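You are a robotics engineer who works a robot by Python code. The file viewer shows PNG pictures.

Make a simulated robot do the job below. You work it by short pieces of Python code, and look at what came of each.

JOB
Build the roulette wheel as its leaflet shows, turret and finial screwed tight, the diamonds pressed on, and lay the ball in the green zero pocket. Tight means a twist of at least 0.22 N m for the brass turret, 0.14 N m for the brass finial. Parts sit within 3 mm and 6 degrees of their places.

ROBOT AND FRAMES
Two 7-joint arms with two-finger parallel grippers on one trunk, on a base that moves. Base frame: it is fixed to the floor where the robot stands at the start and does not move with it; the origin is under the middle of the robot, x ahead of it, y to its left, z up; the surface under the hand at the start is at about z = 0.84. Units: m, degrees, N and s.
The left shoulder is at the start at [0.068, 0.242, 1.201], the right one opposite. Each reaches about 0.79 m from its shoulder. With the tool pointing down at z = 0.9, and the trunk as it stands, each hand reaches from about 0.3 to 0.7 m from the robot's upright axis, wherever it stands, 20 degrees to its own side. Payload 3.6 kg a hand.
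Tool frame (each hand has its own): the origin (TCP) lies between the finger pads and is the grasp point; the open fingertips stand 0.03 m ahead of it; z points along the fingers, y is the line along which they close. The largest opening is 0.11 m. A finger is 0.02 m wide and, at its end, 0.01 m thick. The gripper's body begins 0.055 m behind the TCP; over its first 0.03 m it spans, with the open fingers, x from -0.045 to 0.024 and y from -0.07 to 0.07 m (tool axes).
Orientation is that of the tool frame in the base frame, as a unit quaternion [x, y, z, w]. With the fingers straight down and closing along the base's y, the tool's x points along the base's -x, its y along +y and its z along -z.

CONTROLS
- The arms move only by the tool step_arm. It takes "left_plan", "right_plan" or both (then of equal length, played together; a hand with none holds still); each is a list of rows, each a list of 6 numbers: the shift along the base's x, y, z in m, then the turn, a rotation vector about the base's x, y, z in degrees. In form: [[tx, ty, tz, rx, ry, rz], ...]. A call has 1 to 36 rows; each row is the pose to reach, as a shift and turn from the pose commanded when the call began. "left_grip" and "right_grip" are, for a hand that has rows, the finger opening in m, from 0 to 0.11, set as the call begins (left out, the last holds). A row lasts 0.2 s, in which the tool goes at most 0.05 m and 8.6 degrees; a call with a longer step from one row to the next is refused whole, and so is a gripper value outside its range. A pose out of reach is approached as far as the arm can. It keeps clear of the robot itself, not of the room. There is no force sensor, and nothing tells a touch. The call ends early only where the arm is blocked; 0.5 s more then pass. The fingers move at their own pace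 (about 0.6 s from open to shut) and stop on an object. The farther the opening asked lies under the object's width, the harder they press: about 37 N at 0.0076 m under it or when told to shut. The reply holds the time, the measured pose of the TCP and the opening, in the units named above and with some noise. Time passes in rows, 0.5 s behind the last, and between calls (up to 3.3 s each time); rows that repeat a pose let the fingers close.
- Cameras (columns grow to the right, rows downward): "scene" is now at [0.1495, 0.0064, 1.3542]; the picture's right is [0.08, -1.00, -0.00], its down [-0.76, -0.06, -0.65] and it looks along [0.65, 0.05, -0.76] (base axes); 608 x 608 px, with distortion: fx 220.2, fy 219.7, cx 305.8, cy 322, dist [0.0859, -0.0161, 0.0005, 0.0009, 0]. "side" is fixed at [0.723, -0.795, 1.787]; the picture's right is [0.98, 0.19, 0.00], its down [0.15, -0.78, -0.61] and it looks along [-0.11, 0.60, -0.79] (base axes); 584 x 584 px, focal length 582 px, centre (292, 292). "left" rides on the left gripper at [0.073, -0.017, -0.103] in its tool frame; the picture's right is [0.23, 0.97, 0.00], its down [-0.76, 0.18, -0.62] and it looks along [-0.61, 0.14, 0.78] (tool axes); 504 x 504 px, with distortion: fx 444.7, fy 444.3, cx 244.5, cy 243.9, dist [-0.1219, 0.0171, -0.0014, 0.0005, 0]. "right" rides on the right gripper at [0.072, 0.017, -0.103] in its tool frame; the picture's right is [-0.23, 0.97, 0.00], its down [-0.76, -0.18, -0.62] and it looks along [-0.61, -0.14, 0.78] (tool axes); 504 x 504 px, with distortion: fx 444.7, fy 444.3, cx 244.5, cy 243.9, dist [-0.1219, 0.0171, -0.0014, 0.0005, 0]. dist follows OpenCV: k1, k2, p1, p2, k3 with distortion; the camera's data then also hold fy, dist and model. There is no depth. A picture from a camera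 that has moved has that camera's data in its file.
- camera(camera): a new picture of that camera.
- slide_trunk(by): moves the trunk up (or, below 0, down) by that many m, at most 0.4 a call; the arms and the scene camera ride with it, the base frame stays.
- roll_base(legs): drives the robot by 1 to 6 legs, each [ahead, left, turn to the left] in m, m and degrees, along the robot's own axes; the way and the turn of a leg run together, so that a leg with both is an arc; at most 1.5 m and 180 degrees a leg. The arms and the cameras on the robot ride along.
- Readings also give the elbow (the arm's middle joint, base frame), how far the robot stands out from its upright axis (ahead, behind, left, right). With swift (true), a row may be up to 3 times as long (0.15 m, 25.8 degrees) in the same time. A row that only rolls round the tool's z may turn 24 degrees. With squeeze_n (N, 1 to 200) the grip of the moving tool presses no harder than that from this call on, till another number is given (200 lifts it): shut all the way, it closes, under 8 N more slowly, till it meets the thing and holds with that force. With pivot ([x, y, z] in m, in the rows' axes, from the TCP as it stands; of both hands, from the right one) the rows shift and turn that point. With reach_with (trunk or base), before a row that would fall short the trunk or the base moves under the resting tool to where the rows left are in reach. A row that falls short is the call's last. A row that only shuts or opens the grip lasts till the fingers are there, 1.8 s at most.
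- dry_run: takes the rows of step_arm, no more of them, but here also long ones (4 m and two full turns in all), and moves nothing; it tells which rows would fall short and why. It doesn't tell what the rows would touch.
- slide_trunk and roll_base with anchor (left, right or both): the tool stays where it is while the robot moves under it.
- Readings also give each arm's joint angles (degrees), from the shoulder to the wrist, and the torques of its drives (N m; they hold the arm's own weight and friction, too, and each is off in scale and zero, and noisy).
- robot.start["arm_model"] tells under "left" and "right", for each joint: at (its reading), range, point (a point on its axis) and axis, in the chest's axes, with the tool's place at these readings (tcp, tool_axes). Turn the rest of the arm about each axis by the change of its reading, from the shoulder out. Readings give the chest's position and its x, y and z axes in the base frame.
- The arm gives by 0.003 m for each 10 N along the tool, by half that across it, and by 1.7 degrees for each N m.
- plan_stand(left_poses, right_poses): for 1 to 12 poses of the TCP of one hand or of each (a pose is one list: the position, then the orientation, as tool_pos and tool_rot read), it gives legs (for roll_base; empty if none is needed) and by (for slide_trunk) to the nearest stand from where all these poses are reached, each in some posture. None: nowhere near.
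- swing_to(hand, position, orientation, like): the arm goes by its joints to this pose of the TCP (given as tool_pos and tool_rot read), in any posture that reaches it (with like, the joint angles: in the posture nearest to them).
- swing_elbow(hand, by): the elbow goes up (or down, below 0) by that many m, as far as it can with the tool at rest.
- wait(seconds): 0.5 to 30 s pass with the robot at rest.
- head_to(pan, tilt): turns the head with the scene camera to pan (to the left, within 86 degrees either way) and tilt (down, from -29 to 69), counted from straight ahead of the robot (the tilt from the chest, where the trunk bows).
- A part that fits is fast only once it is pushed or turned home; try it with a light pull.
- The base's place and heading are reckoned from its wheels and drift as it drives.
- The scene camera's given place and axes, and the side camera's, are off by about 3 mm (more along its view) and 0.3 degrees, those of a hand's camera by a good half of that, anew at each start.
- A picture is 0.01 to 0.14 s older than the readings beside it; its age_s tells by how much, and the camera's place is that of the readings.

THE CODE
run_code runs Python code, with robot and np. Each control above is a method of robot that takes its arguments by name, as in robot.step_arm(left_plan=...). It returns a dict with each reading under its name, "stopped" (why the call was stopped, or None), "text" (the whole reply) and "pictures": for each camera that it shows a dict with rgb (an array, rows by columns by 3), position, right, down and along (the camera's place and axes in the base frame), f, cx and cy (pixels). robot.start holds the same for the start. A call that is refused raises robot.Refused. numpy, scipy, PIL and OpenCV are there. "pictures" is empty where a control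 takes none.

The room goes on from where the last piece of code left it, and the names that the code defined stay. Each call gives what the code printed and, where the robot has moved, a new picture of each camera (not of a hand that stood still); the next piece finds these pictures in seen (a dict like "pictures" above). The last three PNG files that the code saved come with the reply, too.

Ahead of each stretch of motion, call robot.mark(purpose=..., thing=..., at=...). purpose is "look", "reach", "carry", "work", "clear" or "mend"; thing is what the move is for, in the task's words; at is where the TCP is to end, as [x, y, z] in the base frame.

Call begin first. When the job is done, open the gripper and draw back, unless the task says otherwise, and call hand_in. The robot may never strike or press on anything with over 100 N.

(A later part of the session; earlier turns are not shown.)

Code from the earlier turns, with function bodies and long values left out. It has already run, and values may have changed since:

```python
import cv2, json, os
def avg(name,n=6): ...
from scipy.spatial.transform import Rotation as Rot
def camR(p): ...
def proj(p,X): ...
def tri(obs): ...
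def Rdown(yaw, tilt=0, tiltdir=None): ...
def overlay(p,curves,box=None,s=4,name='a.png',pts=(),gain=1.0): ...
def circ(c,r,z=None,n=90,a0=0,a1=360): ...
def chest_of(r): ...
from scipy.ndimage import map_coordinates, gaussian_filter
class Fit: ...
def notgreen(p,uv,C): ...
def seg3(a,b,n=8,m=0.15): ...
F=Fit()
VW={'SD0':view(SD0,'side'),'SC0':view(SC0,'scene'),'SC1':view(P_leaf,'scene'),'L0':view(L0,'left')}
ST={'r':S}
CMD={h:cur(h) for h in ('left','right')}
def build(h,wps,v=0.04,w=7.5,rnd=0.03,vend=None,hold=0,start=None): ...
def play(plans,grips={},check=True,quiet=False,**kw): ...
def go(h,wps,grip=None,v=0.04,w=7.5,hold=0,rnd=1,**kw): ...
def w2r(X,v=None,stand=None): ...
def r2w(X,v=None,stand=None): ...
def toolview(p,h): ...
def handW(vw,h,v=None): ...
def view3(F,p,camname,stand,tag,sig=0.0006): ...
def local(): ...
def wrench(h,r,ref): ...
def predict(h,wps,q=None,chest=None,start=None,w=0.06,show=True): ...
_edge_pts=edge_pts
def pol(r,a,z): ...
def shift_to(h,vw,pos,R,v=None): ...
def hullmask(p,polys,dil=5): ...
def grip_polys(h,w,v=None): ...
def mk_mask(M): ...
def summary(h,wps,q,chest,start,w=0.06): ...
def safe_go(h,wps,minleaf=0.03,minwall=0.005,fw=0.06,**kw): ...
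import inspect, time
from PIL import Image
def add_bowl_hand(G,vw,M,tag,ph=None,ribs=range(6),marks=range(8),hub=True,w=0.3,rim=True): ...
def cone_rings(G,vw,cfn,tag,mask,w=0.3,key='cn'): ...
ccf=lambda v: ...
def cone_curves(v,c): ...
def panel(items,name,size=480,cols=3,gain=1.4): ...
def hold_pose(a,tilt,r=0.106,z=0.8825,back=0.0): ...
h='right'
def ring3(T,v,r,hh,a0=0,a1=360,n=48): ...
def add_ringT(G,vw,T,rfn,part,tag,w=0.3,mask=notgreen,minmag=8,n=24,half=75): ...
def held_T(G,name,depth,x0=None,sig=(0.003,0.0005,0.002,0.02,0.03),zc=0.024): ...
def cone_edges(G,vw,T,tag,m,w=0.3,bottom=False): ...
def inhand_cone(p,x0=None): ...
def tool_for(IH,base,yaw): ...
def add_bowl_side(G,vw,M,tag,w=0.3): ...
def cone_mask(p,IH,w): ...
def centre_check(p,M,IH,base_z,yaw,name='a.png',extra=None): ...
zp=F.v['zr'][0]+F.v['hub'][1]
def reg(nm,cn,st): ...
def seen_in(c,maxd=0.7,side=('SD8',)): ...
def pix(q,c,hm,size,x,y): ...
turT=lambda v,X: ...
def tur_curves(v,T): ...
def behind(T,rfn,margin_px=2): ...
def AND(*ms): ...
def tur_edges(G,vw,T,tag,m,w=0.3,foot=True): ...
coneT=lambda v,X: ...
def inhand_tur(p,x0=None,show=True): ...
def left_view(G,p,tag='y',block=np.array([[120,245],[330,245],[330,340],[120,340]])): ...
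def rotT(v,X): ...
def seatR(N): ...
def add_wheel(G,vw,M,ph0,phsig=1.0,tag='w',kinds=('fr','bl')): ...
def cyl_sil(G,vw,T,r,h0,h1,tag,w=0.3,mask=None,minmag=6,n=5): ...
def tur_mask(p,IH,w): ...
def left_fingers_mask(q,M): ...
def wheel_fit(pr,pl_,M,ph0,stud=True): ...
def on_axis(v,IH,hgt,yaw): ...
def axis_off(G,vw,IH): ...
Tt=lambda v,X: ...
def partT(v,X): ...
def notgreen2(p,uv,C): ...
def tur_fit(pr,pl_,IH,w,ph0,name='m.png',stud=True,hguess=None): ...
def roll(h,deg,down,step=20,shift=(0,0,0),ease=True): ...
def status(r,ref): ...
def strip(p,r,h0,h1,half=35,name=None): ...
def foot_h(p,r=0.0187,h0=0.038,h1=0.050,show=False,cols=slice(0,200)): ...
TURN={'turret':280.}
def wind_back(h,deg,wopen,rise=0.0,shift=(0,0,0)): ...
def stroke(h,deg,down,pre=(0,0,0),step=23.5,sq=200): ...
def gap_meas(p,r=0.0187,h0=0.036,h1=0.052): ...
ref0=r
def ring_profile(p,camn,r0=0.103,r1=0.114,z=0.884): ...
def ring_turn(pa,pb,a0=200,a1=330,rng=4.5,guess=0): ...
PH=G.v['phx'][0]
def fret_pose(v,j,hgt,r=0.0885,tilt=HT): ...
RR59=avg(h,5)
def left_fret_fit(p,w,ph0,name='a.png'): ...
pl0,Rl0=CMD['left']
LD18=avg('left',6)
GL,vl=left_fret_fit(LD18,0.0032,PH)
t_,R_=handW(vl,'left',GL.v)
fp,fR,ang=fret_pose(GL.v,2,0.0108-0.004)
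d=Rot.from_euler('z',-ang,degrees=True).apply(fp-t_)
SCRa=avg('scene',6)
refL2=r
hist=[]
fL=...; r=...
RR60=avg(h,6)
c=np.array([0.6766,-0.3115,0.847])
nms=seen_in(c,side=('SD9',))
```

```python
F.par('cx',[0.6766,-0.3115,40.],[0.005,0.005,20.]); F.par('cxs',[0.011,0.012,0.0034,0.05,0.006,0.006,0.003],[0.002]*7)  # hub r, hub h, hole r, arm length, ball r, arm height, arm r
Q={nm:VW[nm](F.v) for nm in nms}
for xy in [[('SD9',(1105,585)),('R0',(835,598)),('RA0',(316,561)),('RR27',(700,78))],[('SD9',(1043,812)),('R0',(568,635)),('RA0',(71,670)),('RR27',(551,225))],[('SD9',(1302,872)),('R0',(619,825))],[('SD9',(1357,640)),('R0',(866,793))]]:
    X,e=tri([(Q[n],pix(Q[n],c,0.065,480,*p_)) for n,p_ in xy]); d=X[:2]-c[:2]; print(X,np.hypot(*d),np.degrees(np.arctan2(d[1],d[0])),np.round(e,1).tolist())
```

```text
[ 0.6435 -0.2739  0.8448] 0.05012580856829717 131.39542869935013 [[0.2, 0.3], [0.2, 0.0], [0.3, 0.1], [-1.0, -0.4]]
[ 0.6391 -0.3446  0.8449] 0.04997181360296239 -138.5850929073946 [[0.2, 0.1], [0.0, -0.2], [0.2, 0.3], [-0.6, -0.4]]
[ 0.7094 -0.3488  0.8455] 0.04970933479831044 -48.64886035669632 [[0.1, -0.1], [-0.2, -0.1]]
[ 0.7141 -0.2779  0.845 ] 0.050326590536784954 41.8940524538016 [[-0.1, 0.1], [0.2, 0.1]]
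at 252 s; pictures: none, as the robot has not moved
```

```python
F.v['cx'][2]=41.5
crossT=lambda v,X:Rot.from_euler('z',v['cx'][2],degrees=True).apply(X)+np.r_[v['cx'][:2],v['tab'][0]]
def sphere_ring(C,r,cp,n=16,a0=0,a1=360,ref=None):
    d=cp-C; L=np.linalg.norm(d); d=d/L; u=np.cross(d,[0.3,0.2,1] if ref is None else ref); u/=np.linalg.norm(u); w_=np.cross(d,u); a=np.radians(np.linspace(a0,a1,n+1))
    return C+d*r*r/L+r*np.sqrt(1-(r/L)**2)*(np.cos(a)[:,None]*u+np.sin(a)[:,None]*w_)
def cross_edges(G,vw,T,tag,m,w=0.3,arms=True):
    cp=vw(G.v)['position']; q=vw(G.v); H=q['rgb'].shape[0]
    def inview(C): Y=(C-q['position'])@camR(q).T; return (Y[:,2]>0.04).all() and (np.hypot(Y[:,0],Y[:,1])<0.95*Y[:,2]).all()
    add_ringT(G,vw,T,lambda v:(v['cxs'][0],v['cxs'][1]),'all',tag+'t',w,m,n=10,minmag=6); add_ringT(G,vw,T,lambda v:(v['cxs'][2],v['cxs'][1]),'all',tag+'h',w,m,n=6,minmag=6)
    for k in range(4):
        def ball(v,k=k):
            E=T(v,np.array([pol(v['cxs'][3],90*k,v['cxs'][5]),pol(0,0,v['cxs'][5])])); d=cp-E[0]; ax=E[1]-E[0]
            return sphere_ring(E[0],v['cxs'][4],cp,10,-40,220,ref=-ax)
        if inview(ball(G.v)): G.edge(vw,ball,w=w,minmag=8,mask=m,tag=tag+'b')
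        if arms:
            for s in (-1,1):
                def arm(v,k=k,s=s):
                    E=T(v,np.array([pol(0.02,90*k,v['cxs'][5]),pol(0.04,90*k,v['cxs'][5])])); nn=np.cross(E[1]-E[0],cp-E[0]); nn/=np.linalg.norm(nn); return seg3(E[0],E[1],4,0)+s*nn*v['cxs'][6]
                if inview(arm(G.v)): G.edge(vw,arm,w=w*0.6,minmag=8,mask=m,tag=tag+'a')
def cross_curves(v,T,cp):
    s=v['cxs']; return [ring3(T,v,s[0],s[1]),ring3(T,v,s[2],s[1]),ring3(T,v,s[0],0)]+[sphere_ring(T(v,pol(s[3],90*k,s[5])[None])[0],s[4],cp,24) for k in range(4)]
for nm in ['R0','RA0','RR27','SD9']: cross_edges(F,VW[nm],crossT,nm+'cx',notgreen,arms=nm!='SD9')
F.solve((2.5,1.5,1.2),show=('cx','cxs'))
for nm in ['R0','RA0','RR27','SD9']: F.report(nm+'cx')
panel([(VW[nm](F.v),cross_curves(F.v,crossT,VW[nm](F.v)['position']),c,0.062) for nm in ['R0','RR27','SD9']],'m.png',size=480,cols=3)
q=np.array(ST['r']['right_joint angles']); ch=chest_of(ST['r']); p0,R0=CMD[h]; gx=np.r_[F.v['cx'][:2],F.v['tab'][0]+0.0025+0.03]
for yw in (-3.5,-93.5):
    print(yw); predict(h,[(p0+[0,0,0.075],Rdown(-125)),((0.58,0.0,1.02),Rdown((-125+yw)/2)),((0.68,-0.17,0.99),Rdown(yw)),(gx+[0,0,0.05],None),(gx,None),(gx+[0,0,0.08],None),((0.68,-0.15,1.0),None),((0.56,0.02,1.02),None),(np.r_[F.v['B'],1.02],None),(np.r_[F.v['B'],0.994],None)])
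```

```text
cx [ 0.6769 -0.3116 41.6201] +- [0.0008 0.0006 0.3048]
cxs [0.011  0.0115 0.0032 0.0498 0.0061 0.0056 0.003 ] +- [0.0003 0.0008 0.0003 0.0005 0.0002 0.0008 0.0004]
 R0cxt n20 0.07/-0.01; R0cxh n13 0.06/-0.03; R0cxb n39 0.19/-0.03; R0cxa n28 0.18/+0.10;
 RA0cxt n18 0.10/+0.04; RA0cxh n13 0.06/-0.04; RA0cxb n21 0.16/+0.06; RA0cxa n16 0.16/-0.04;
 RR27cxt n15 0.09/-0.01; RR27cxh n13 0.15/+0.15; RR27cxb n23 0.15/-0.03; RR27cxa n23 0.10/-0.09;
 SD9cxt n19 0.24/+0.03; SD9cxh n13 0.13/+0.01; SD9cxb n31 0.17/+0.00;
-3.5
   [0.437 0.091 1.022] q [  79.   49.  -86.  130. -138.  110.   45.] err 0.000 marg 14 j4 sw -94 leaf 0.074 upper wall 0.205 low 0.19
   [0.58 0.   1.02] q [  88.   77.  -96.  125. -128.   97.  -42.] err 0.000 marg 14 j4 sw -86 leaf 0.093 upper wall 0.193 low 0.23
   [ 0.68 -0.17  0.99] q [  84.  104. -100.  115. -120.   84. -134.] err 0.000 marg 19 j4 sw -79 leaf 0.108 upper wall 0.161 low 0.21
   [ 0.677 -0.312  0.922] q [  83.  116. -116.  105. -111.   62. -150.] err 0.000 marg 22 j7 sw -65 leaf 0.115 upper wall 0.156 low 0.14
   [ 0.677 -0.312  0.872] q [  86.  110. -128.   99. -109.   52. -145.] err 0.000 marg 19 j3 sw -58 leaf 0.109 upper wall 0.156 low 0.09
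   [ 0.677 -0.312  0.952] q [  81.  119. -109.  108. -112.   68. -152.] err 0.000 marg 20 j7 sw -68 leaf 0.112 upper wall 0.156 low 0.11
   [ 0.68 -0.15  1.  ] q [  82.  101.  -96.  115. -121.   86. -133.] err 0.000 marg 23 j7 sw -81 leaf 0.115 upper wall 0.157 low 0.17
   [0.56 0.02 1.02] q [  85.   73.  -92.  126. -130.   99.  -98.] err 0.000 marg 18 j4 sw -88 leaf 0.099 hand wall 0.176 low 0.22
   [0.438 0.09  1.02 ] q [  84.   49.  -91.  130. -135.  105.  -74.] err 0.000 marg 14 j4 sw -91 leaf 0.096 upper wall 0.193 low 0.23
   [0.438 0.09  0.994] q [  80.   48.  -93.  128. -138.  103.  -73.] err 0.000 marg 15 j4 sw -90 leaf 0.089 upper wall 0.204 low 0.21
-93.5
   [0.437 0.091 1.022] q [  79.   49.  -86.  130. -138.  110.   45.] err 0.000 marg 14 j4 sw -94 leaf 0.074 upper wall 0.205 low 0.19
   [0.58 0.   1.02] q [  81.   78.  -89.  125. -129.   99.    2.] err 0.000 marg 14 j4 sw -88 leaf 0.093 upper wall 0.194 low 0.22
   [ 0.68 -0.17  0.99] q [  76.  104.  -94.  115. -118.   81.  -43.] err 0.000 marg 19 j4 sw -77 leaf 0.106 upper wall 0.138 low 0.21
   [ 0.677 -0.312  0.922] q [  75.  115. -112.  105. -108.   58.  -58.] err 0.000 marg 30 j4 sw -61 leaf 0.120 upper wall 0.133 low 0.14
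   [ 0.677 -0.312  0.872] q [  78.  108. -123.   99. -105.   48.  -54.] err 0.000 marg 24 j3 sw -54 leaf 0.115 upper wall 0.133 low 0.09
   [ 0.677 -0.312  0.952] q [  74.  118. -106.  108. -108.   64.  -61.] err 0.000 marg 28 j3 sw -64 leaf 0.119 upper wall 0.133 low 0.11
   [ 0.68 -0.15  1.  ] q [  75.  101.  -90.  115. -119.   84.  -42.] err 0.000 marg 29 j4 sw -79 leaf 0.117 upper wall 0.134 low 0.17
   [0.56 0.02 1.02] q [  79.   73.  -85.  126. -132.  101.  -10.] err 0.000 marg 18 j4 sw -90 leaf 0.102 upper wall 0.153 low 0.22
   [0.438 0.09  1.02 ] q [  79.   49.  -86.  129. -139.  110.   13.] err 0.000 marg 14 j4 sw -94 leaf 0.088 upper wall 0.194 low 0.22
   [0.438 0.09  0.994] q [  76.   48.  -88.  128. -142.  107.   14.] err 0.000 marg 15 j4 sw -94 leaf 0.081 upper wall 0.207 low 0.20
at 252 s; pictures: m.png
```

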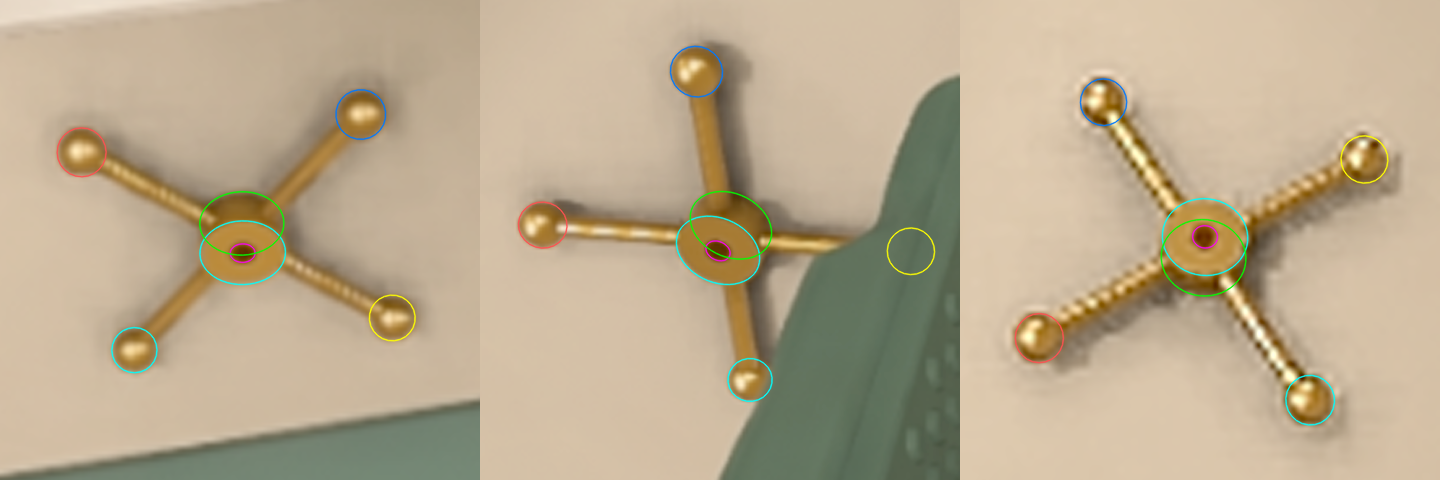

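```python
p0,R0=CMD[h]; z=R0.apply([0,0,1])
robot.mark(purpose="clear", thing="turret", at=list(p0+[0,0,0.075]))
r=play({h:[(p0,R0),(p0-z*0.004,R0),(p0-z*0.018,R0),(p0-z*0.04,R0)]},{h:0.046},squeeze_n=200,quiet=True)
RR61=avg(h,5)
gx=np.r_[F.v['cx'][:2],F.v['tab'][0]+0.0022+0.03]; gxr=w2r(gx); YX=F.v['cx'][2]-135; Rg=Rdown(YX)
robot.mark(purpose="reach", thing="cross", at=list(gxr))
wr=[(p0+[0,0,0.082],Rdown(-133),0.03),((0.57,0.02,1.025),Rdown(-118)),((0.675,-0.16,0.985),Rdown(-100)),(gxr+[0,0.01,0.06],Rg),(gxr+[0,0,0.03],Rg,0.018)]
summary(h,[(w_[0],w_[1]) for w_ in wr],np.array(r['right_joint angles']),chest_of(r),CMD[h])
a=build(h,wr,v=0.045,w=8)
r=play({h:a,'left':[CMD['left']]},{h:0.04,'left':0.0036},squeeze_n=200); print('left F',wrench('left',r,refL2))
RR62=avg(h,5); VW['RR62']=view3(F,RR62,h,'R3','RR62',0.001); cross_edges(F,VW['RR62'],crossT,'RR62cx',mk_mask(hullmask(RR62,grip_polys(h,0.04),3)))
F.solve((8,4,2,1.2),show=('cx','cxs','n_RR62')); F.report('RR62')
panel([(VW['RR62'](F.v),cross_curves(F.v,crossT,VW['RR62'](F.v)['position']),c,0.062)],'m.png',size=900)
```

```text
82/14j4 92/13j4 104/19j4 119/29j4 122/32j3 end [  73.  111. -114.  102. -105.   52.  -56.]
right pos [ 0.6798 -0.3104  0.9018] yaw -93.3 z-axis [-0.004  0.002 -1.   ] w 0.0401 err mm [0.2 0.3 0.2] 
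   q [71.3, 111.1, -113.2, 102.3, -104.3, 51.7, -55.9] tau [0.27, 6.59, 5.2, -0.68, -0.03, -0.16, -0.04] elbow [0.5155, -0.4306, 1.2971]
left pos [0.3595 0.1546 0.9064] yaw -39.3 z-axis [ 0.517 -0.423 -0.744] w 0.0028 err mm [ 1.3  0.6 -0.8] 
   q [49.2, 20.4, -78.5, 100.4, 79.8, -60.6, -8.1] tau [9.82, -2.73, 6.42, 3.3, 0.27, 0.47, -0.06] elbow [-0.0181, 0.3168, 1.0592]
t 257.2 base [0.0958, -0.0886, 54.5] chest [0.1099, -0.0644, 1.2765] stopped: None
left F [-2.1  0.7  0.3]
cx [ 0.6772 -0.3113 41.0659] +- [0.0008 0.0006 0.2866]
cxs [0.0109 0.0108 0.0034 0.0498 0.0042 0.0081 0.0013] +- [0.0002 0.0007 0.0002 0.0004 0.0002 0.0008 0.0004]
n_RR62 [-0.0001  0.0001 -0.      0.0006  0.0005  0.0001] +- [0.0008 0.0008 0.0008 0.0007 0.0007 0.0009]
 RR62cxt n16 0.17/-0.02; RR62cxh n13 0.22/+0.22; RR62cxb n4 0.46/-0.46; RR62cxa n11 0.72/+0.66;
at 257 s; pictures: scene, right, side, m.png
```

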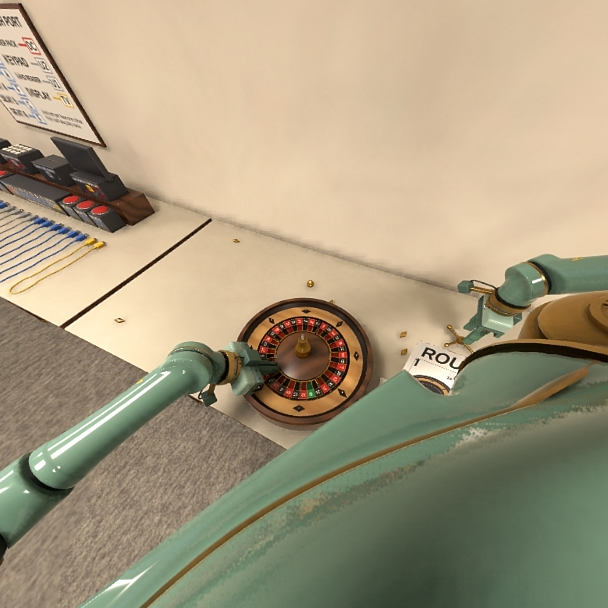

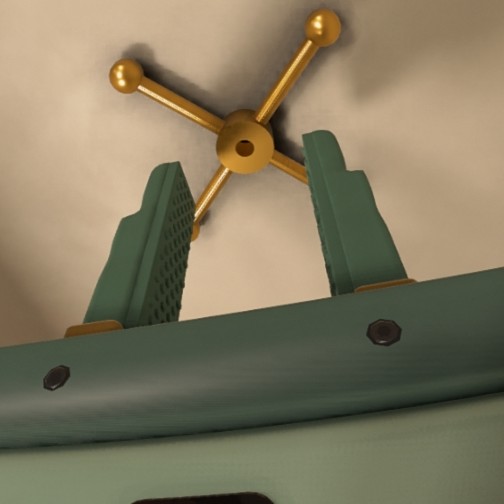

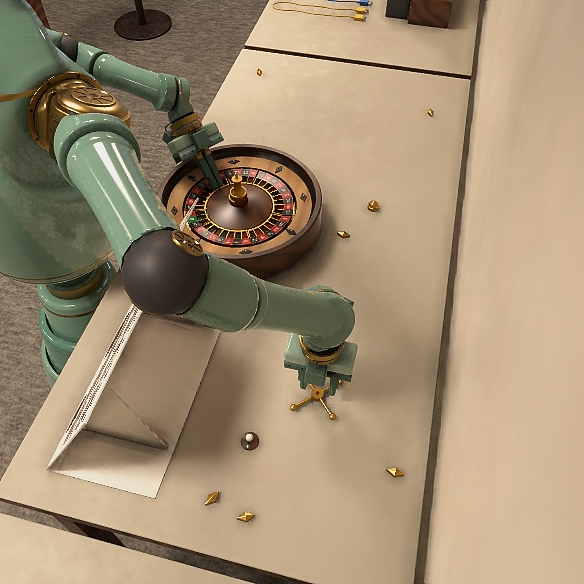

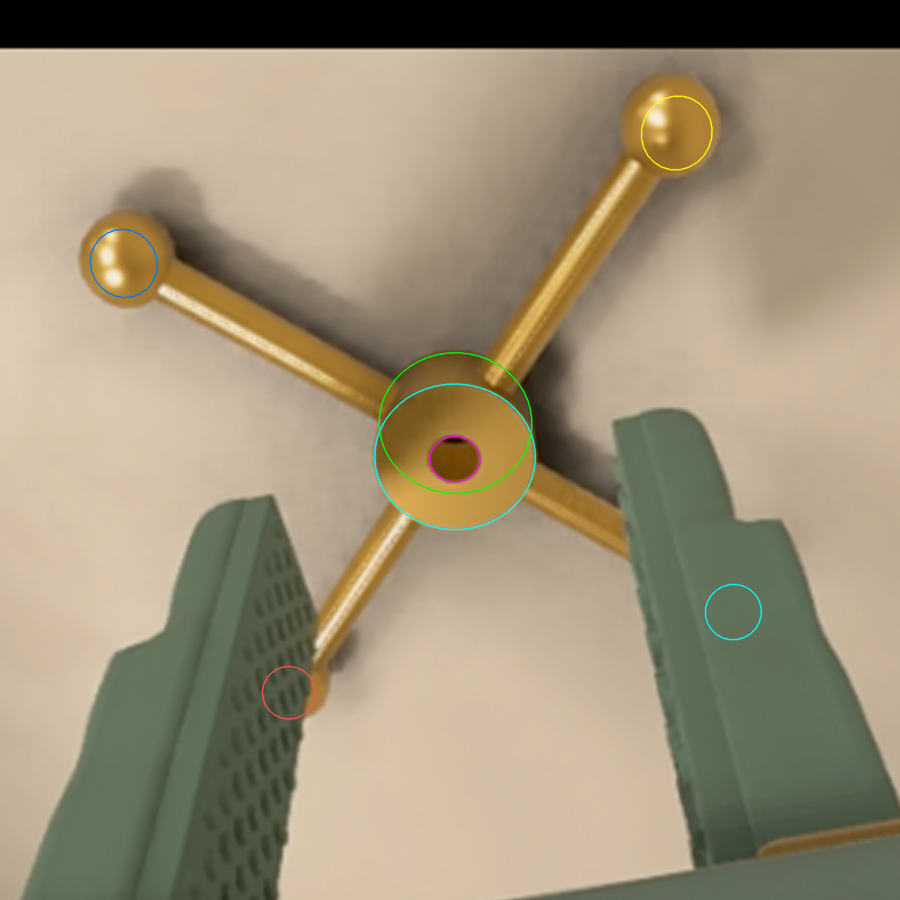

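```python
F.v['cx'][:]=[0.6769,-0.3116,41.62]; F.v['cxs'][:]=[0.011,0.0115,0.0033,0.0498,0.006,0.0058,0.003]; F.prior['cxs']=(F.v['cxs'].copy(),np.array([0.0002,0.0007,0.0003,0.0004,0.0002,0.0005,0.0002]))
F.solve((2.5,1.5,1.2),show=('cx','cxs','n_RR62')); F.report('RR62')
panel([(VW['RR62'](F.v),cross_curves(F.v,crossT,VW['RR62'](F.v)['position']),c,0.062)],'m.png',size=900)
import dis
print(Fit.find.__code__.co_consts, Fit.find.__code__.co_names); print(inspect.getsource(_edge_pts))
```

```text
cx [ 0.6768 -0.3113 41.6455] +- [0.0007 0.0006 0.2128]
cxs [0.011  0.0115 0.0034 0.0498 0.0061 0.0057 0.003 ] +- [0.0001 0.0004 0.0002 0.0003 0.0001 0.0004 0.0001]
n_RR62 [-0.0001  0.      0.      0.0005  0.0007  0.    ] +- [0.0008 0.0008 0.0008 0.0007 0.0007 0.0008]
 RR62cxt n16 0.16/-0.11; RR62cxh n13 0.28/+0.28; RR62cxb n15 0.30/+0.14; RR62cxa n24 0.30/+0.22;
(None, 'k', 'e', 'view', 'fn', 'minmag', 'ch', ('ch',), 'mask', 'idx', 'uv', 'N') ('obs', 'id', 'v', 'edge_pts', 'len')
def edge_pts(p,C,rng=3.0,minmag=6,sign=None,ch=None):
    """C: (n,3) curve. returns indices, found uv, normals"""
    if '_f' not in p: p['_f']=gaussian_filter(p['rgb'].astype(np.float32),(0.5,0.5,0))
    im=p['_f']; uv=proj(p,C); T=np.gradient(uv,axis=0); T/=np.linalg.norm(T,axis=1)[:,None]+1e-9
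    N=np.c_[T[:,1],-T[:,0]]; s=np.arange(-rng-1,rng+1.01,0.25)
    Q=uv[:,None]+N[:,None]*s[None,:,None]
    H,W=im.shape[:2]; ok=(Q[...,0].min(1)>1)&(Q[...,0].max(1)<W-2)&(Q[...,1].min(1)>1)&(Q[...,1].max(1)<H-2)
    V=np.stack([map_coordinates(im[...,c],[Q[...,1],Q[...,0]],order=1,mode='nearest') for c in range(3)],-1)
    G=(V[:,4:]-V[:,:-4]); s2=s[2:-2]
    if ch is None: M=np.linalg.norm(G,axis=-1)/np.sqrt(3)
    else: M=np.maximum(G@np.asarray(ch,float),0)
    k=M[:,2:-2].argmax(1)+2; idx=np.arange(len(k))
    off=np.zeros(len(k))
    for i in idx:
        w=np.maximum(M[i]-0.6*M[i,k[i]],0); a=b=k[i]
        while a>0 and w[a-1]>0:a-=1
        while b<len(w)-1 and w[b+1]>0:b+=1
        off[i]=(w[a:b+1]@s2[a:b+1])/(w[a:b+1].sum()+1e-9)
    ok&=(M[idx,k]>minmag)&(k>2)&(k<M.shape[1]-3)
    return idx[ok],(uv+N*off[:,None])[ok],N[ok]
at 257 s; pictures: m.png
```

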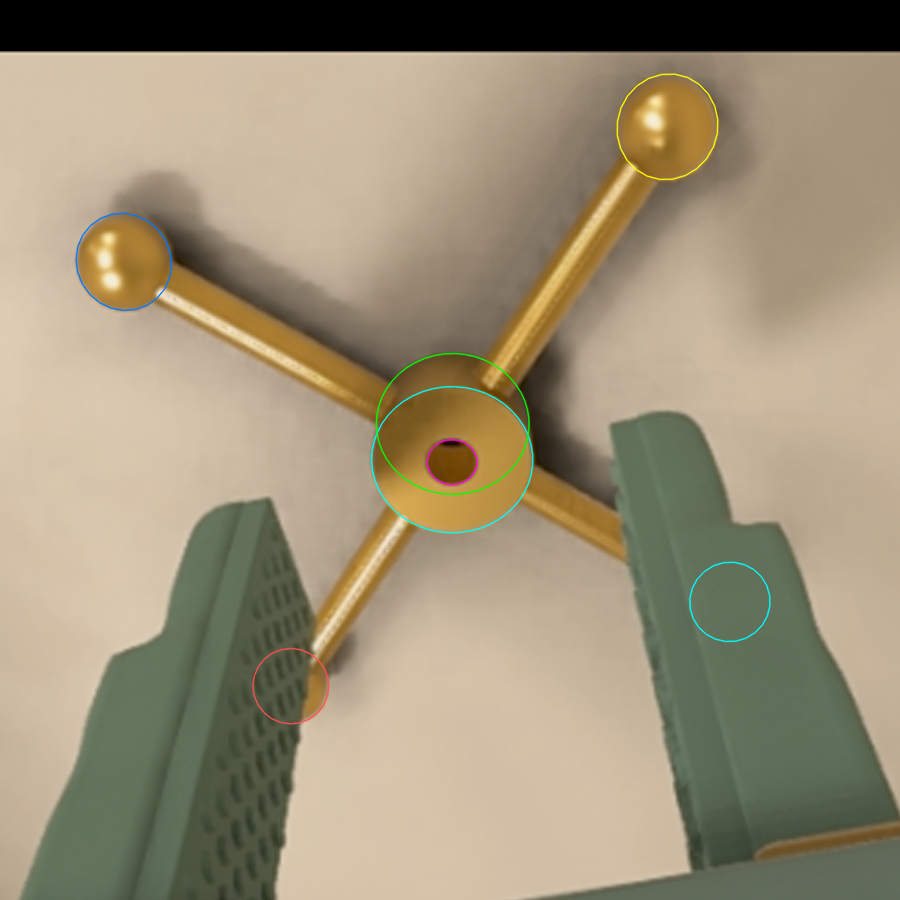

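```python
gx=np.r_[F.v['cx'][:2],F.v['tab'][0]+0.002+0.03]; Rg=Rdown(F.v['cx'][2]-135)
pc,Rc=shift_to(h,VW['RR62'],gx,Rg)
r=safe_go(h,[(pc+[0,0,0.013],Rc,0.012),(pc,None,0.008)],quiet=True)
RR63=avg(h,4); G=local(); vw=view3(G,RR63,h,'R3','x',0.001); m=mk_mask(hullmask(RR63,grip_polys(h,0.04),3)); cross_edges(G,vw,crossT,'c',m,arms=False); G.solve((5,2.5,1.2),show=False); G.report()
t_,R_=handW(vw,h,G.v); miss=R_.inv().apply(gx-t_); print('miss',miss*1e3); assert np.abs(miss).max()<0.003
pc,Rc=shift_to(h,vw,gx,Rg,G.v)
r=play({h:[(pc,Rc)]*3},{h:0.0},squeeze_n=200); W=r[h+'_gripper_width']
def inhand_cross(p,x0=None,name=None):
    G=local(); tv=toolview(p,'right'); T0,pose=held_T(G,'ih',0.032,x0,zc=0.026,sig=(0.001,0.0005,0.002,0.02,0.02)); G.par('yw',[135.],[2.])
    T=lambda v,X:T0(v,Rot.from_euler('z',v['yw'][0],degrees=True).apply(X)); cross_edges(G,tv,T,'ih',mk_mask(hullmask(p,grip_polys('right',W),2)))
    G.solve((3,2,1.2),show=False); print('in hand mm',(G.v['ih'][:3]*1e3).round(2),'deg',np.degrees(G.v['ih'][3:]).round(2),G.v['yw'],'sd',(G.sd['ih'][:3]*1e3).round(2),np.degrees(G.sd['ih'][3:]).round(2)); G.report()
    if name: q=tv(G.v); panel([(q,cross_curves(G.v,T,q['position']),np.array([0,0,0.025]),0.055)],name,size=900)
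    return pose(G.v),G.v['ih'].copy()
IH,ih=inhand_cross(avg(h,4))
robot.mark(purpose="carry", thing="cross", at=list(w2r(np.r_[F.v['B'],0.994])))
r=go(h,[(pc+[0,0,0.008],None,0.005),(pc+[0,0.002,0.03],None,0.010),(pc+[0,0.02,0.075],None,0.016)]); assert r[h+'_gripper_width']>0.02
RR64=avg(h,4); IH,ih=inhand_cross(RR64,ih,'a.png')
```

```text
model: leaf 0.118 wall 0.131 low 0.089 margin 28 j3 [  72.  107. -119.   99. -103.   45.  -53.]
 ct n16 0.14/-0.09; ch n13 0.41/+0.41; cb n17 0.43/+0.43;
miss [-0.3736  0.6579  2.2017]
right pos [ 0.6789 -0.3103  0.8726] yaw -93.4 z-axis [ 0.003 -0.006 -1.   ] w 0.0268 err mm [-0.6  1.   1.9] 
   q [71.2, 106.8, -118.3, 99.2, -103.2, 45.6, -52.4] tau [-0.65, 6.27, 4.1, -0.9, -0.26, -0.07, 0.03] elbow [0.5314, -0.4175, 1.2868]
t 259.2 base [0.0958, -0.0886, 54.6] chest [0.111, -0.0653, 1.2759] stopped: None
in hand mm [0.25 0.05 0.87] deg [0.01 0.34] [134.9932] sd [0.35 0.18 0.61] [1.   0.71]
 iht n15 0.26/-0.18; ihh n10 0.33/+0.33; ihb n15 0.29/+0.27; iha n13 0.21/+0.15;
right pos [ 0.6807 -0.2901  0.9458] yaw -93.4 z-axis [-0.    -0.008 -1.   ] w 0.0267 err mm [1.2 1.2 0.1] 
   q [70.4, 114.4, -104.3, 108.1, -108.6, 61.8, -55.3] tau [-0.22, 7.13, 6.2, -0.5, 0.02, -0.18, -0.08] elbow [0.5032, -0.4385, 1.3112]
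t 261.3 base [0.0958, -0.0886, 54.6] chest [0.112, -0.0652, 1.2792] stopped: None
in hand mm [0.16 0.05 0.98] deg [0.06 0.23] [134.9952] sd [0.32 0.17 0.58] [0.98 0.7 ]
 iht n17 0.35/-0.24; ihh n10 0.25/+0.24; ihb n19 0.29/+0.27; iha n15 0.19/+0.02;
at 261 s; pictures: scene, right, side, a.png
```

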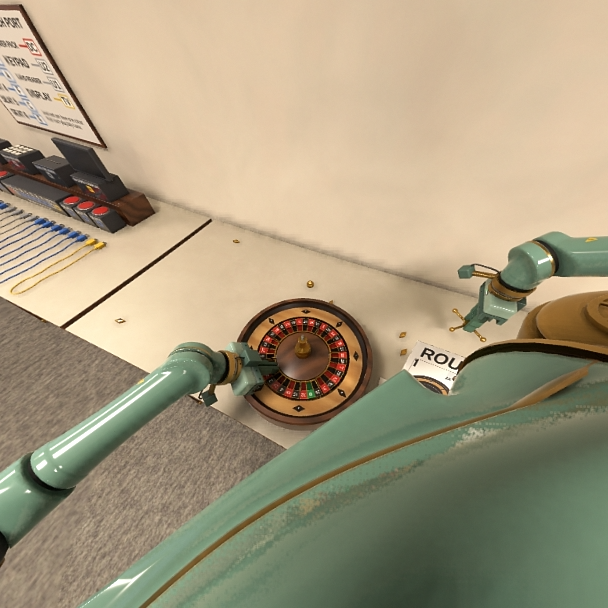

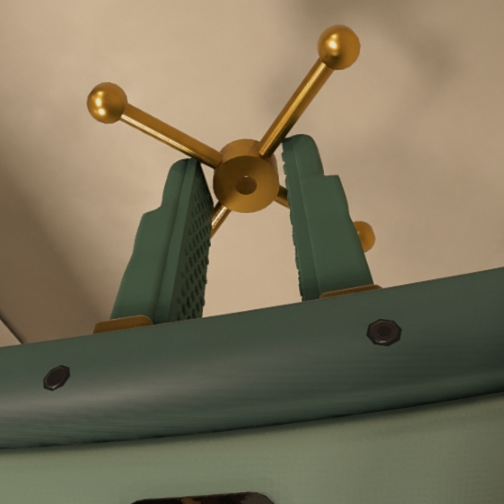

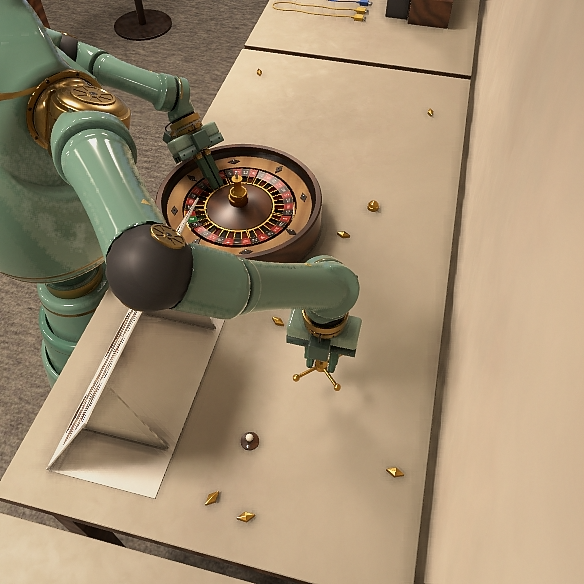

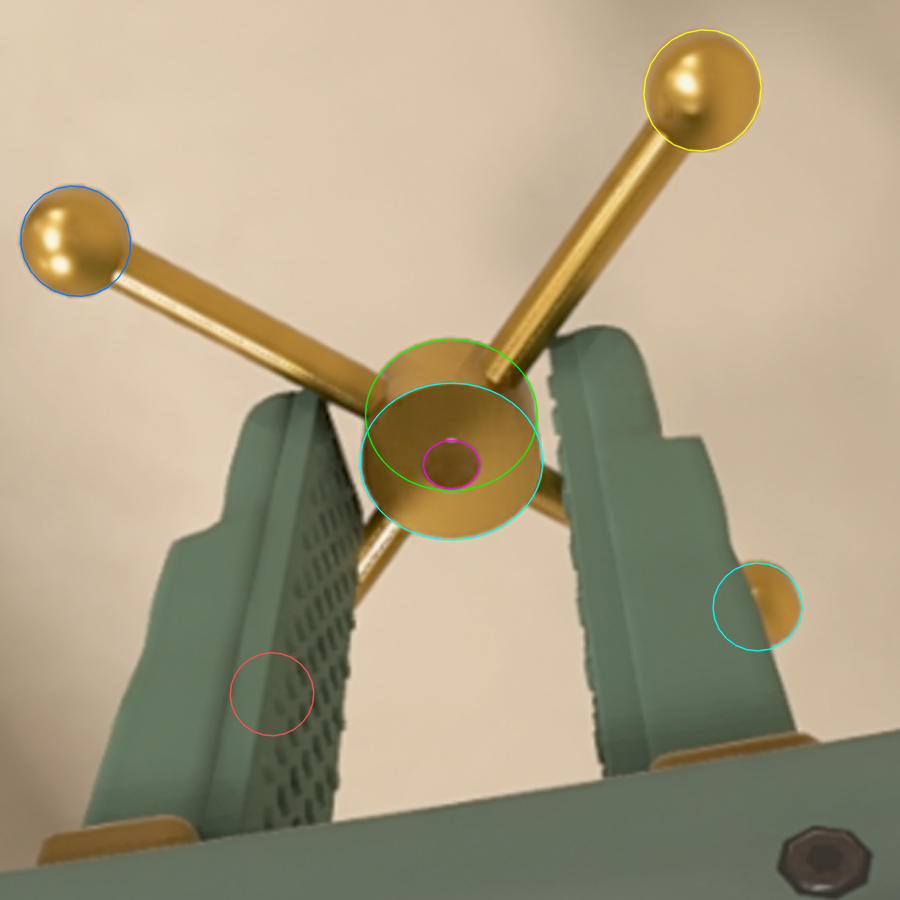

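```python
HT0=0.0420   # the turret's foot over the plate
YP=-60
tt,Rt=tool_for(IH,np.r_[F.v['B'],zp+HT0+0.049],YP); hov=w2r(tt)+[0,0,0.0167+0.021]
wr=[((0.675,-0.15,1.0),Rdown(-84)),((0.57,0.02,1.03),Rdown(-70)),(hov+[0.02,-0.012,0.004],Rt),(hov,Rt,0.012)]
r=safe_go(h,wr,v=0.036,w=6,fw=0.03); assert r[h+'_gripper_width']>0.02
RR65=avg(h,6); IH,ih=inhand_cross(RR65,ih)
G=local(); vw=view3(G,RR65,h,'R3','x',0.0015); q=vw(G.v); T=lambda v,X:X+np.r_[v['B'],zp+HT0]
overlay(q,tur_curves(G.v,T),(130,20,370,260),4.5,'a.png',gain=1.5);
```

```text
model: leaf 0.091 wall 0.132 low 0.165 margin 14 j4 [  78.   48.  -84.  130. -139.  113.  -22.]
right pos [0.4383 0.0905 1.0322] yaw -60.1 z-axis [-0.    -0.004 -1.   ] w 0.0267 err mm [-0.4 -0.  -0.4] 
   q [79.7, 48.5, -84.6, 129.7, -137.8, 112.4, -21.3] tau [10.63, 1.86, 6.92, 1.45, -0.1, -0.22, -0.04] elbow [0.6201, -0.1311, 1.2198]
t 265.1 base [0.0958, -0.0886, 54.6] chest [0.1112, -0.0644, 1.2768] stopped: None
in hand mm [0.42 0.   0.66] deg [0.02 0.31] [134.9155] sd [0.42 0.19 0.73] [1.03 0.81]
 iht n15 0.18/-0.10; ihh n13 0.31/+0.31; ihb n11 0.40/+0.39; iha n13 0.26/+0.00;
at 265 s; pictures: scene, right, side, a.png
```

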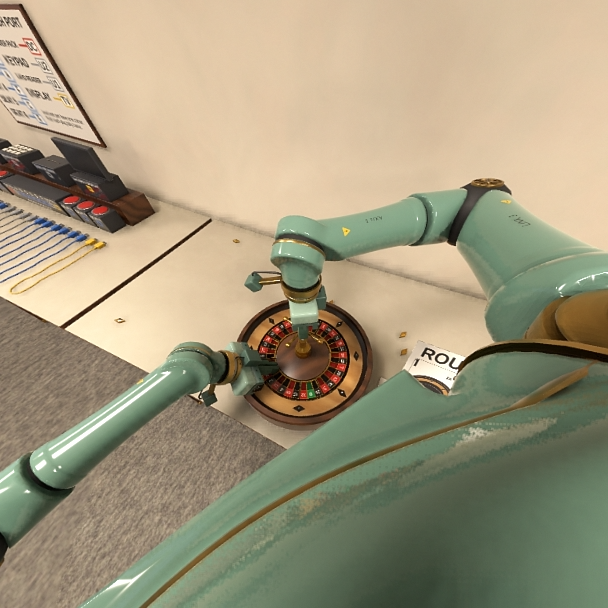

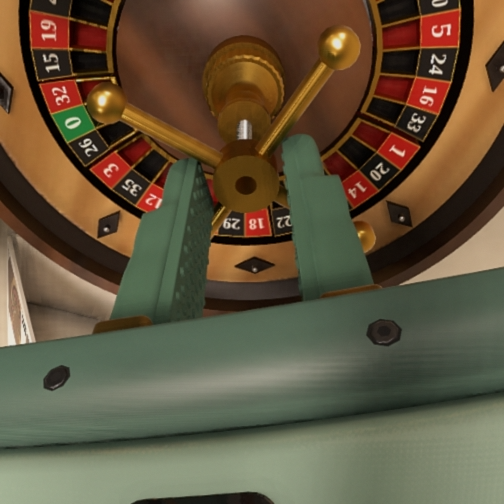

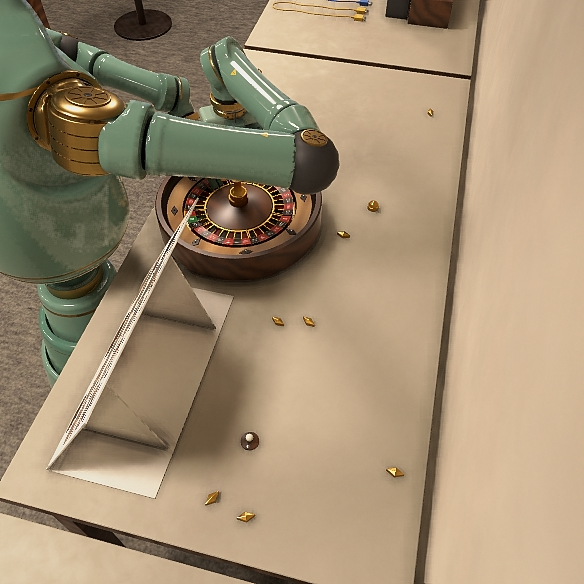

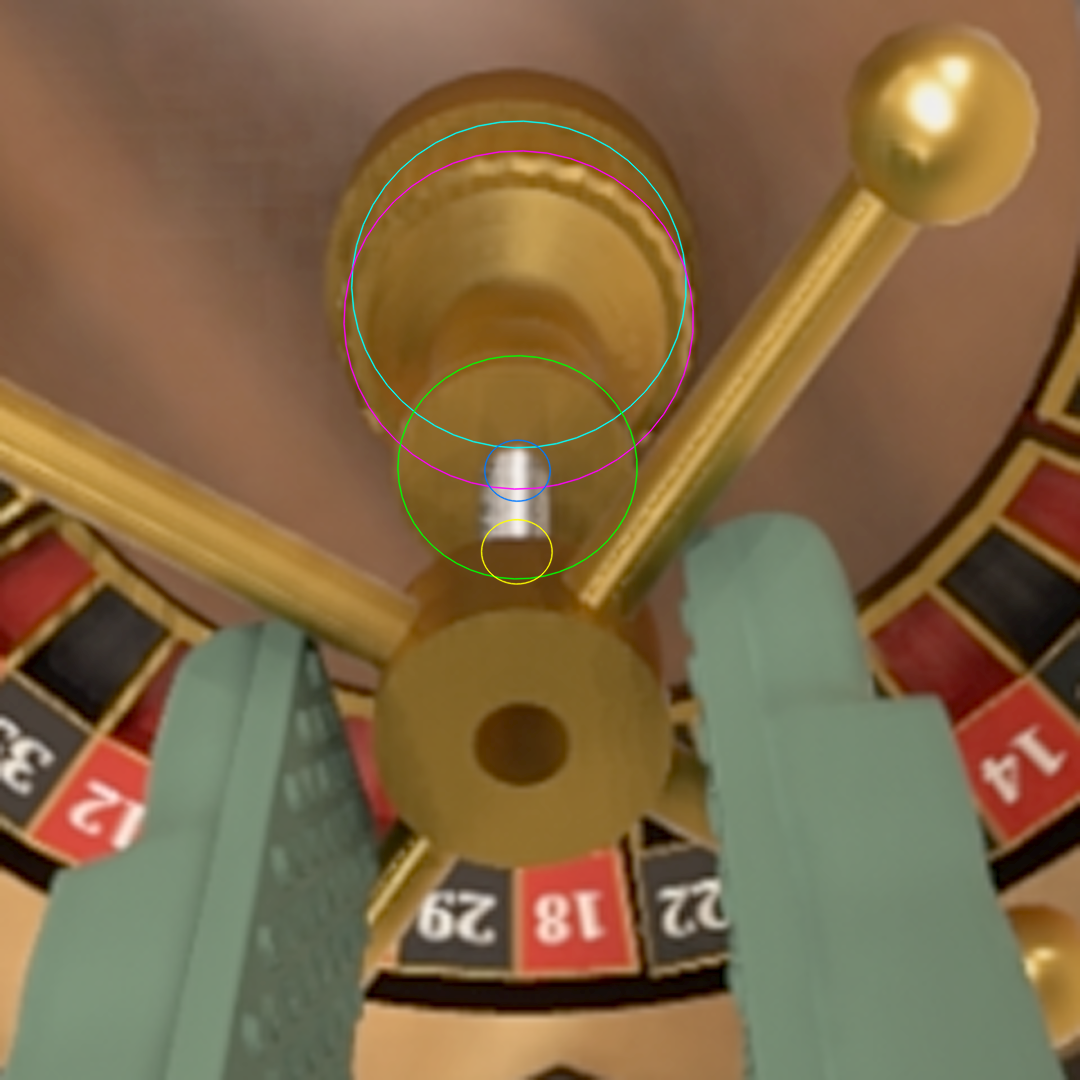

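```python
def cross_polys(p,IH,yw=135.):
    tvv=toolview(p,'right')(F.v); T=lambda X:IH[0]+IH[1].apply(Rot.from_euler('z',yw,degrees=True).apply(X)); P=[proj(tvv,T(np.r_[circ([0,0,0],0.011,0,n=20),circ([0,0,0],0.011,0.0115,n=20)]))]
    for k in range(4):
        E=T(np.array([pol(0,0,0.0057),pol(0.05,90*k,0.0057)])); P.append(proj(tvv,np.r_[sphere_ring(E[0],0.003,tvv['position']),sphere_ring(E[1],0.003,tvv['position'])])); P.append(proj(tvv,sphere_ring(E[1],0.0062,tvv['position'])))
    return P
turR=lambda v,X:rotT(v,X+np.r_[0,0,v['ht'][0]])
def top_fit(p,polys,w,ph0,name='a.png',flange=True,extra=None,box=(150,20,350,240)):
    G=local(); vw=view3(G,p,'right','R3','x',0.0015); M=hullmask(p,grip_polys('right',w)+polys,3); M=left_fingers_mask2(vw(G.v),M); m=mk_mask(M); q=vw(G.v)
    G.par('ht',[HT0],[0.0004]); add_wheel(G,vw,np.maximum(M,hullmask(p,[proj(q,np.r_[circ(G.v['B'],0.022,0.9),circ(G.v['B'],0.013,0.965)])],2)),ph0,0.5); add_bowl_hand(G,vw,M,'b',None,hub=False)
    G.solve((5,2.5,1.2),show=False)
    G.par('co',[0,0],[0.0005,0.0005]); cT=lambda v,X:rotT(v,X+np.r_[v['co'],0])
    add_ringT(G,vw,cT,lambda v:(v['cn'][2],v['cn'][5]),'near','col',0.3,m,n=14,minmag=5,half=65)
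    m2=mk_mask(hullmask(p,grip_polys('right',w)+polys,2))
    add_ringT(G,vw,turR,lambda v:(v['tr'][0],v['tr'][1]+0.0008),'near','foot',0.25,m2,n=16,minmag=8,half=75)
    if flange:
        add_ringT(G,vw,turR,lambda v:(v['tr'][2],v['tr'][3]),'near','fl',0.3,m2,n=16,minmag=3,half=100)
        add_ringT(G,vw,turR,lambda v:(0.003,v['tr'][3]),'near','sb',0.4,m2,n=6,minmag=8,half=60); cyl_sil(G,vw,turR,0.003,0.051,0.063,'ss',mask=m2,minmag=8,n=6)
    if extra: extra(G,vw,m2)
    G.solve((2.5,1.5,1.2),show=('rt','phx','ht')); G.report(); v=G.v
    if name: overlay(vw(v),tur_curves(v,turR)+[ring3(cT,v,0.021,0.0274)],box,5,name,gain=1.5)
    return G,vw
def left_fingers_mask2(q,M):
    tl,Rl_=r2w(CMD['left'][0]),CMD['left'][1]; X=tl+Rl_.apply(np.array([[x,y,z] for x in (-0.012,0.012) for y in (-0.019,0.019) for z in (0.033,-0.03)])); Y=(X-q['position'])@camR(q).T
    if (np.hypot(Y[:,0],Y[:,1])>1.6*Y[:,2]).any(): return M
    return np.maximum(M,hullmask(q,[proj(q,X)],3))
G,vw=top_fit(RR65,cross_polys(RR65,IH),W,-133); f=axis_off(G,vw,IH); v=G.v
```

```text
ht [0.042] +- [0.0004]
rt [-0.0005 -0.      0.      0.0027  0.008 ] +- [0.0004 0.0003 0.0006 0.0049 0.005 ]
phx [-132.3167] +- [0.156]
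 w3 n8 0.15/+0.15; w8 n18 0.22/-0.09; w6 n16 0.07/+0.07; w9 n36 0.15/-0.13; w7 n17 0.18/-0.18; bin n106 0.07/+0.07; bout n63 0.17/-0.17; bmk n69 0.13/+0.11; col n15 0.40/+0.01; foot n12 0.24/+0.21; fl n8 0.52/-0.22; sb n4 0.26/-0.26; ss n4 0.15/-0.15;
foot on rotor axis mm [ -0.53   1.19 128.24] lean to it [-0.36  0.27]
at 265 s; pictures: a.png
```

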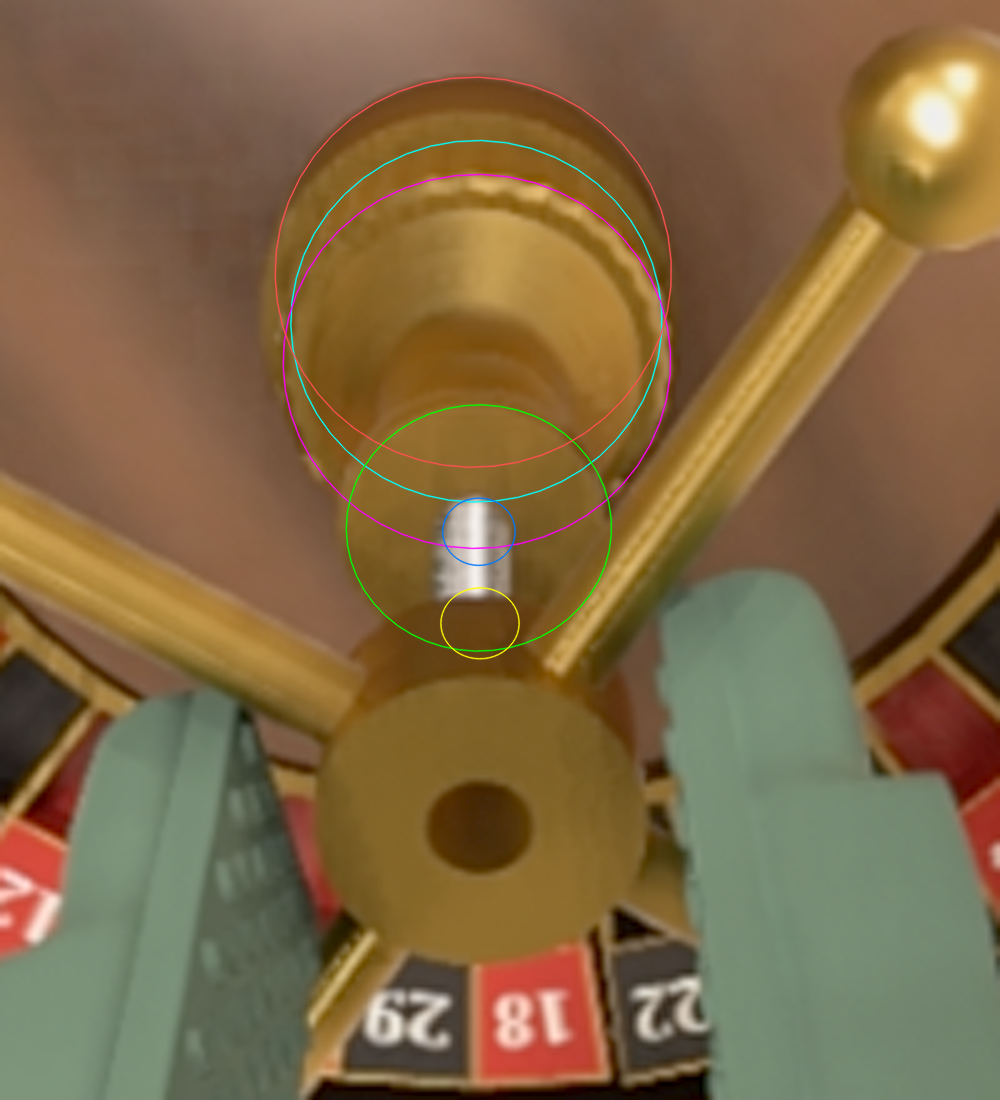

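```python
def chroma(p,k=400.):
    if '_c' not in p:
        f=gaussian_filter(p['rgb'].astype(np.float32),(0.5,0.5,0)); s=(f[...,0]-f[...,2])/(f.sum(2)+30)*k; p['_c']=np.repeat(s[...,None],3,2)
    return p['_c']
def alt(vw,img): return lambda v: dict(vw(v),_f=img)
def top_fit(p,polys,w,ph0,name='a.png',flange=True,extra=None,box=(150,20,350,240),rt0=None):
    G=local(); vw=view3(G,p,'right','R3','x',0.0015); M=hullmask(p,grip_polys('right',w)+polys,3); M=left_fingers_mask2(vw(G.v),M); m=mk_mask(M); q=vw(G.v); vc=alt(vw,chroma(p))
    G.par('ht',[HT0],[0.0004]); add_wheel(G,vw,np.maximum(M,hullmask(p,[proj(q,np.r_[circ(G.v['B'],0.022,0.9),circ(G.v['B'],0.013,0.965)])],2)),ph0,0.5); add_bowl_hand(G,vw,M,'b',None,hub=False)
    if rt0 is not None: G.v['rt'][:]=rt0[0]; G.prior['rt']=(rt0[0].copy(),rt0[1])
    G.solve((5,2.5,1.2),show=False)
    G.par('co',[0,0],[0.0005,0.0005]); cT=lambda v,X:rotT(v,X+np.r_[v['co'],0])
    add_ringT(G,vw,cT,lambda v:(v['cn'][2],v['cn'][5]),'near','col',0.3,m,n=14,minmag=5,half=65)
    m2=mk_mask(hullmask(p,grip_polys('right',w)+polys,2))
    add_ringT(G,vw,turR,lambda v:(v['tr'][0],v['tr'][1]+0.0008),'near','foot',0.25,m2,n=16,minmag=8,half=75)
    if flange:
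        add_ringT(G,vw,turR,lambda v:(v['tr'][2],v['tr'][3]),'near','fl',0.2,m2,n=16,minmag=3,half=100)
        add_ringT(G,vc,turR,lambda v:(0.003,v['tr'][3]),'near','sb',0.5,m2,n=6,minmag=8,half=60); cyl_sil(G,vc,turR,0.003,0.051,0.063,'ss',w=0.5,mask=m2,minmag=8,n=8)
    if extra: extra(G,vw,m2)
    G.solve((3,1.5,1.2),show=('rt','phx','ht')); G.report(); v=G.v
    if name: overlay(vw(v),tur_curves(v,turR)+[ring3(cT,v,0.021,0.0274)],box,5,name,gain=1.5)
    return G,vw
G,vw=top_fit(RR65,cross_polys(RR65,IH),W,-132.3); f=axis_off(G,vw,IH); v=G.v
```

```text
ht [0.042] +- [0.0004]
rt [-0.0005 -0.      0.      0.0033  0.0017] +- [0.0004 0.0003 0.0006 0.0043 0.0042]
phx [-132.1685] +- [0.1527]
 w3 n8 0.22/+0.22; w8 n18 0.20/-0.08; w6 n16 0.11/+0.11; w9 n36 0.13/-0.11; w7 n17 0.17/-0.11; bin n106 0.07/+0.07; bout n63 0.18/-0.18; bmk n69 0.14/+0.11; col n14 0.24/+0.03; foot n11 0.29/+0.11; fl n13 0.31/-0.17; sb n7 0.30/-0.01; ss n11 0.38/+0.01;
foot on rotor axis mm [  0.25   1.26 128.21] lean to it [0.   0.31]
at 265 s; pictures: a.png
```

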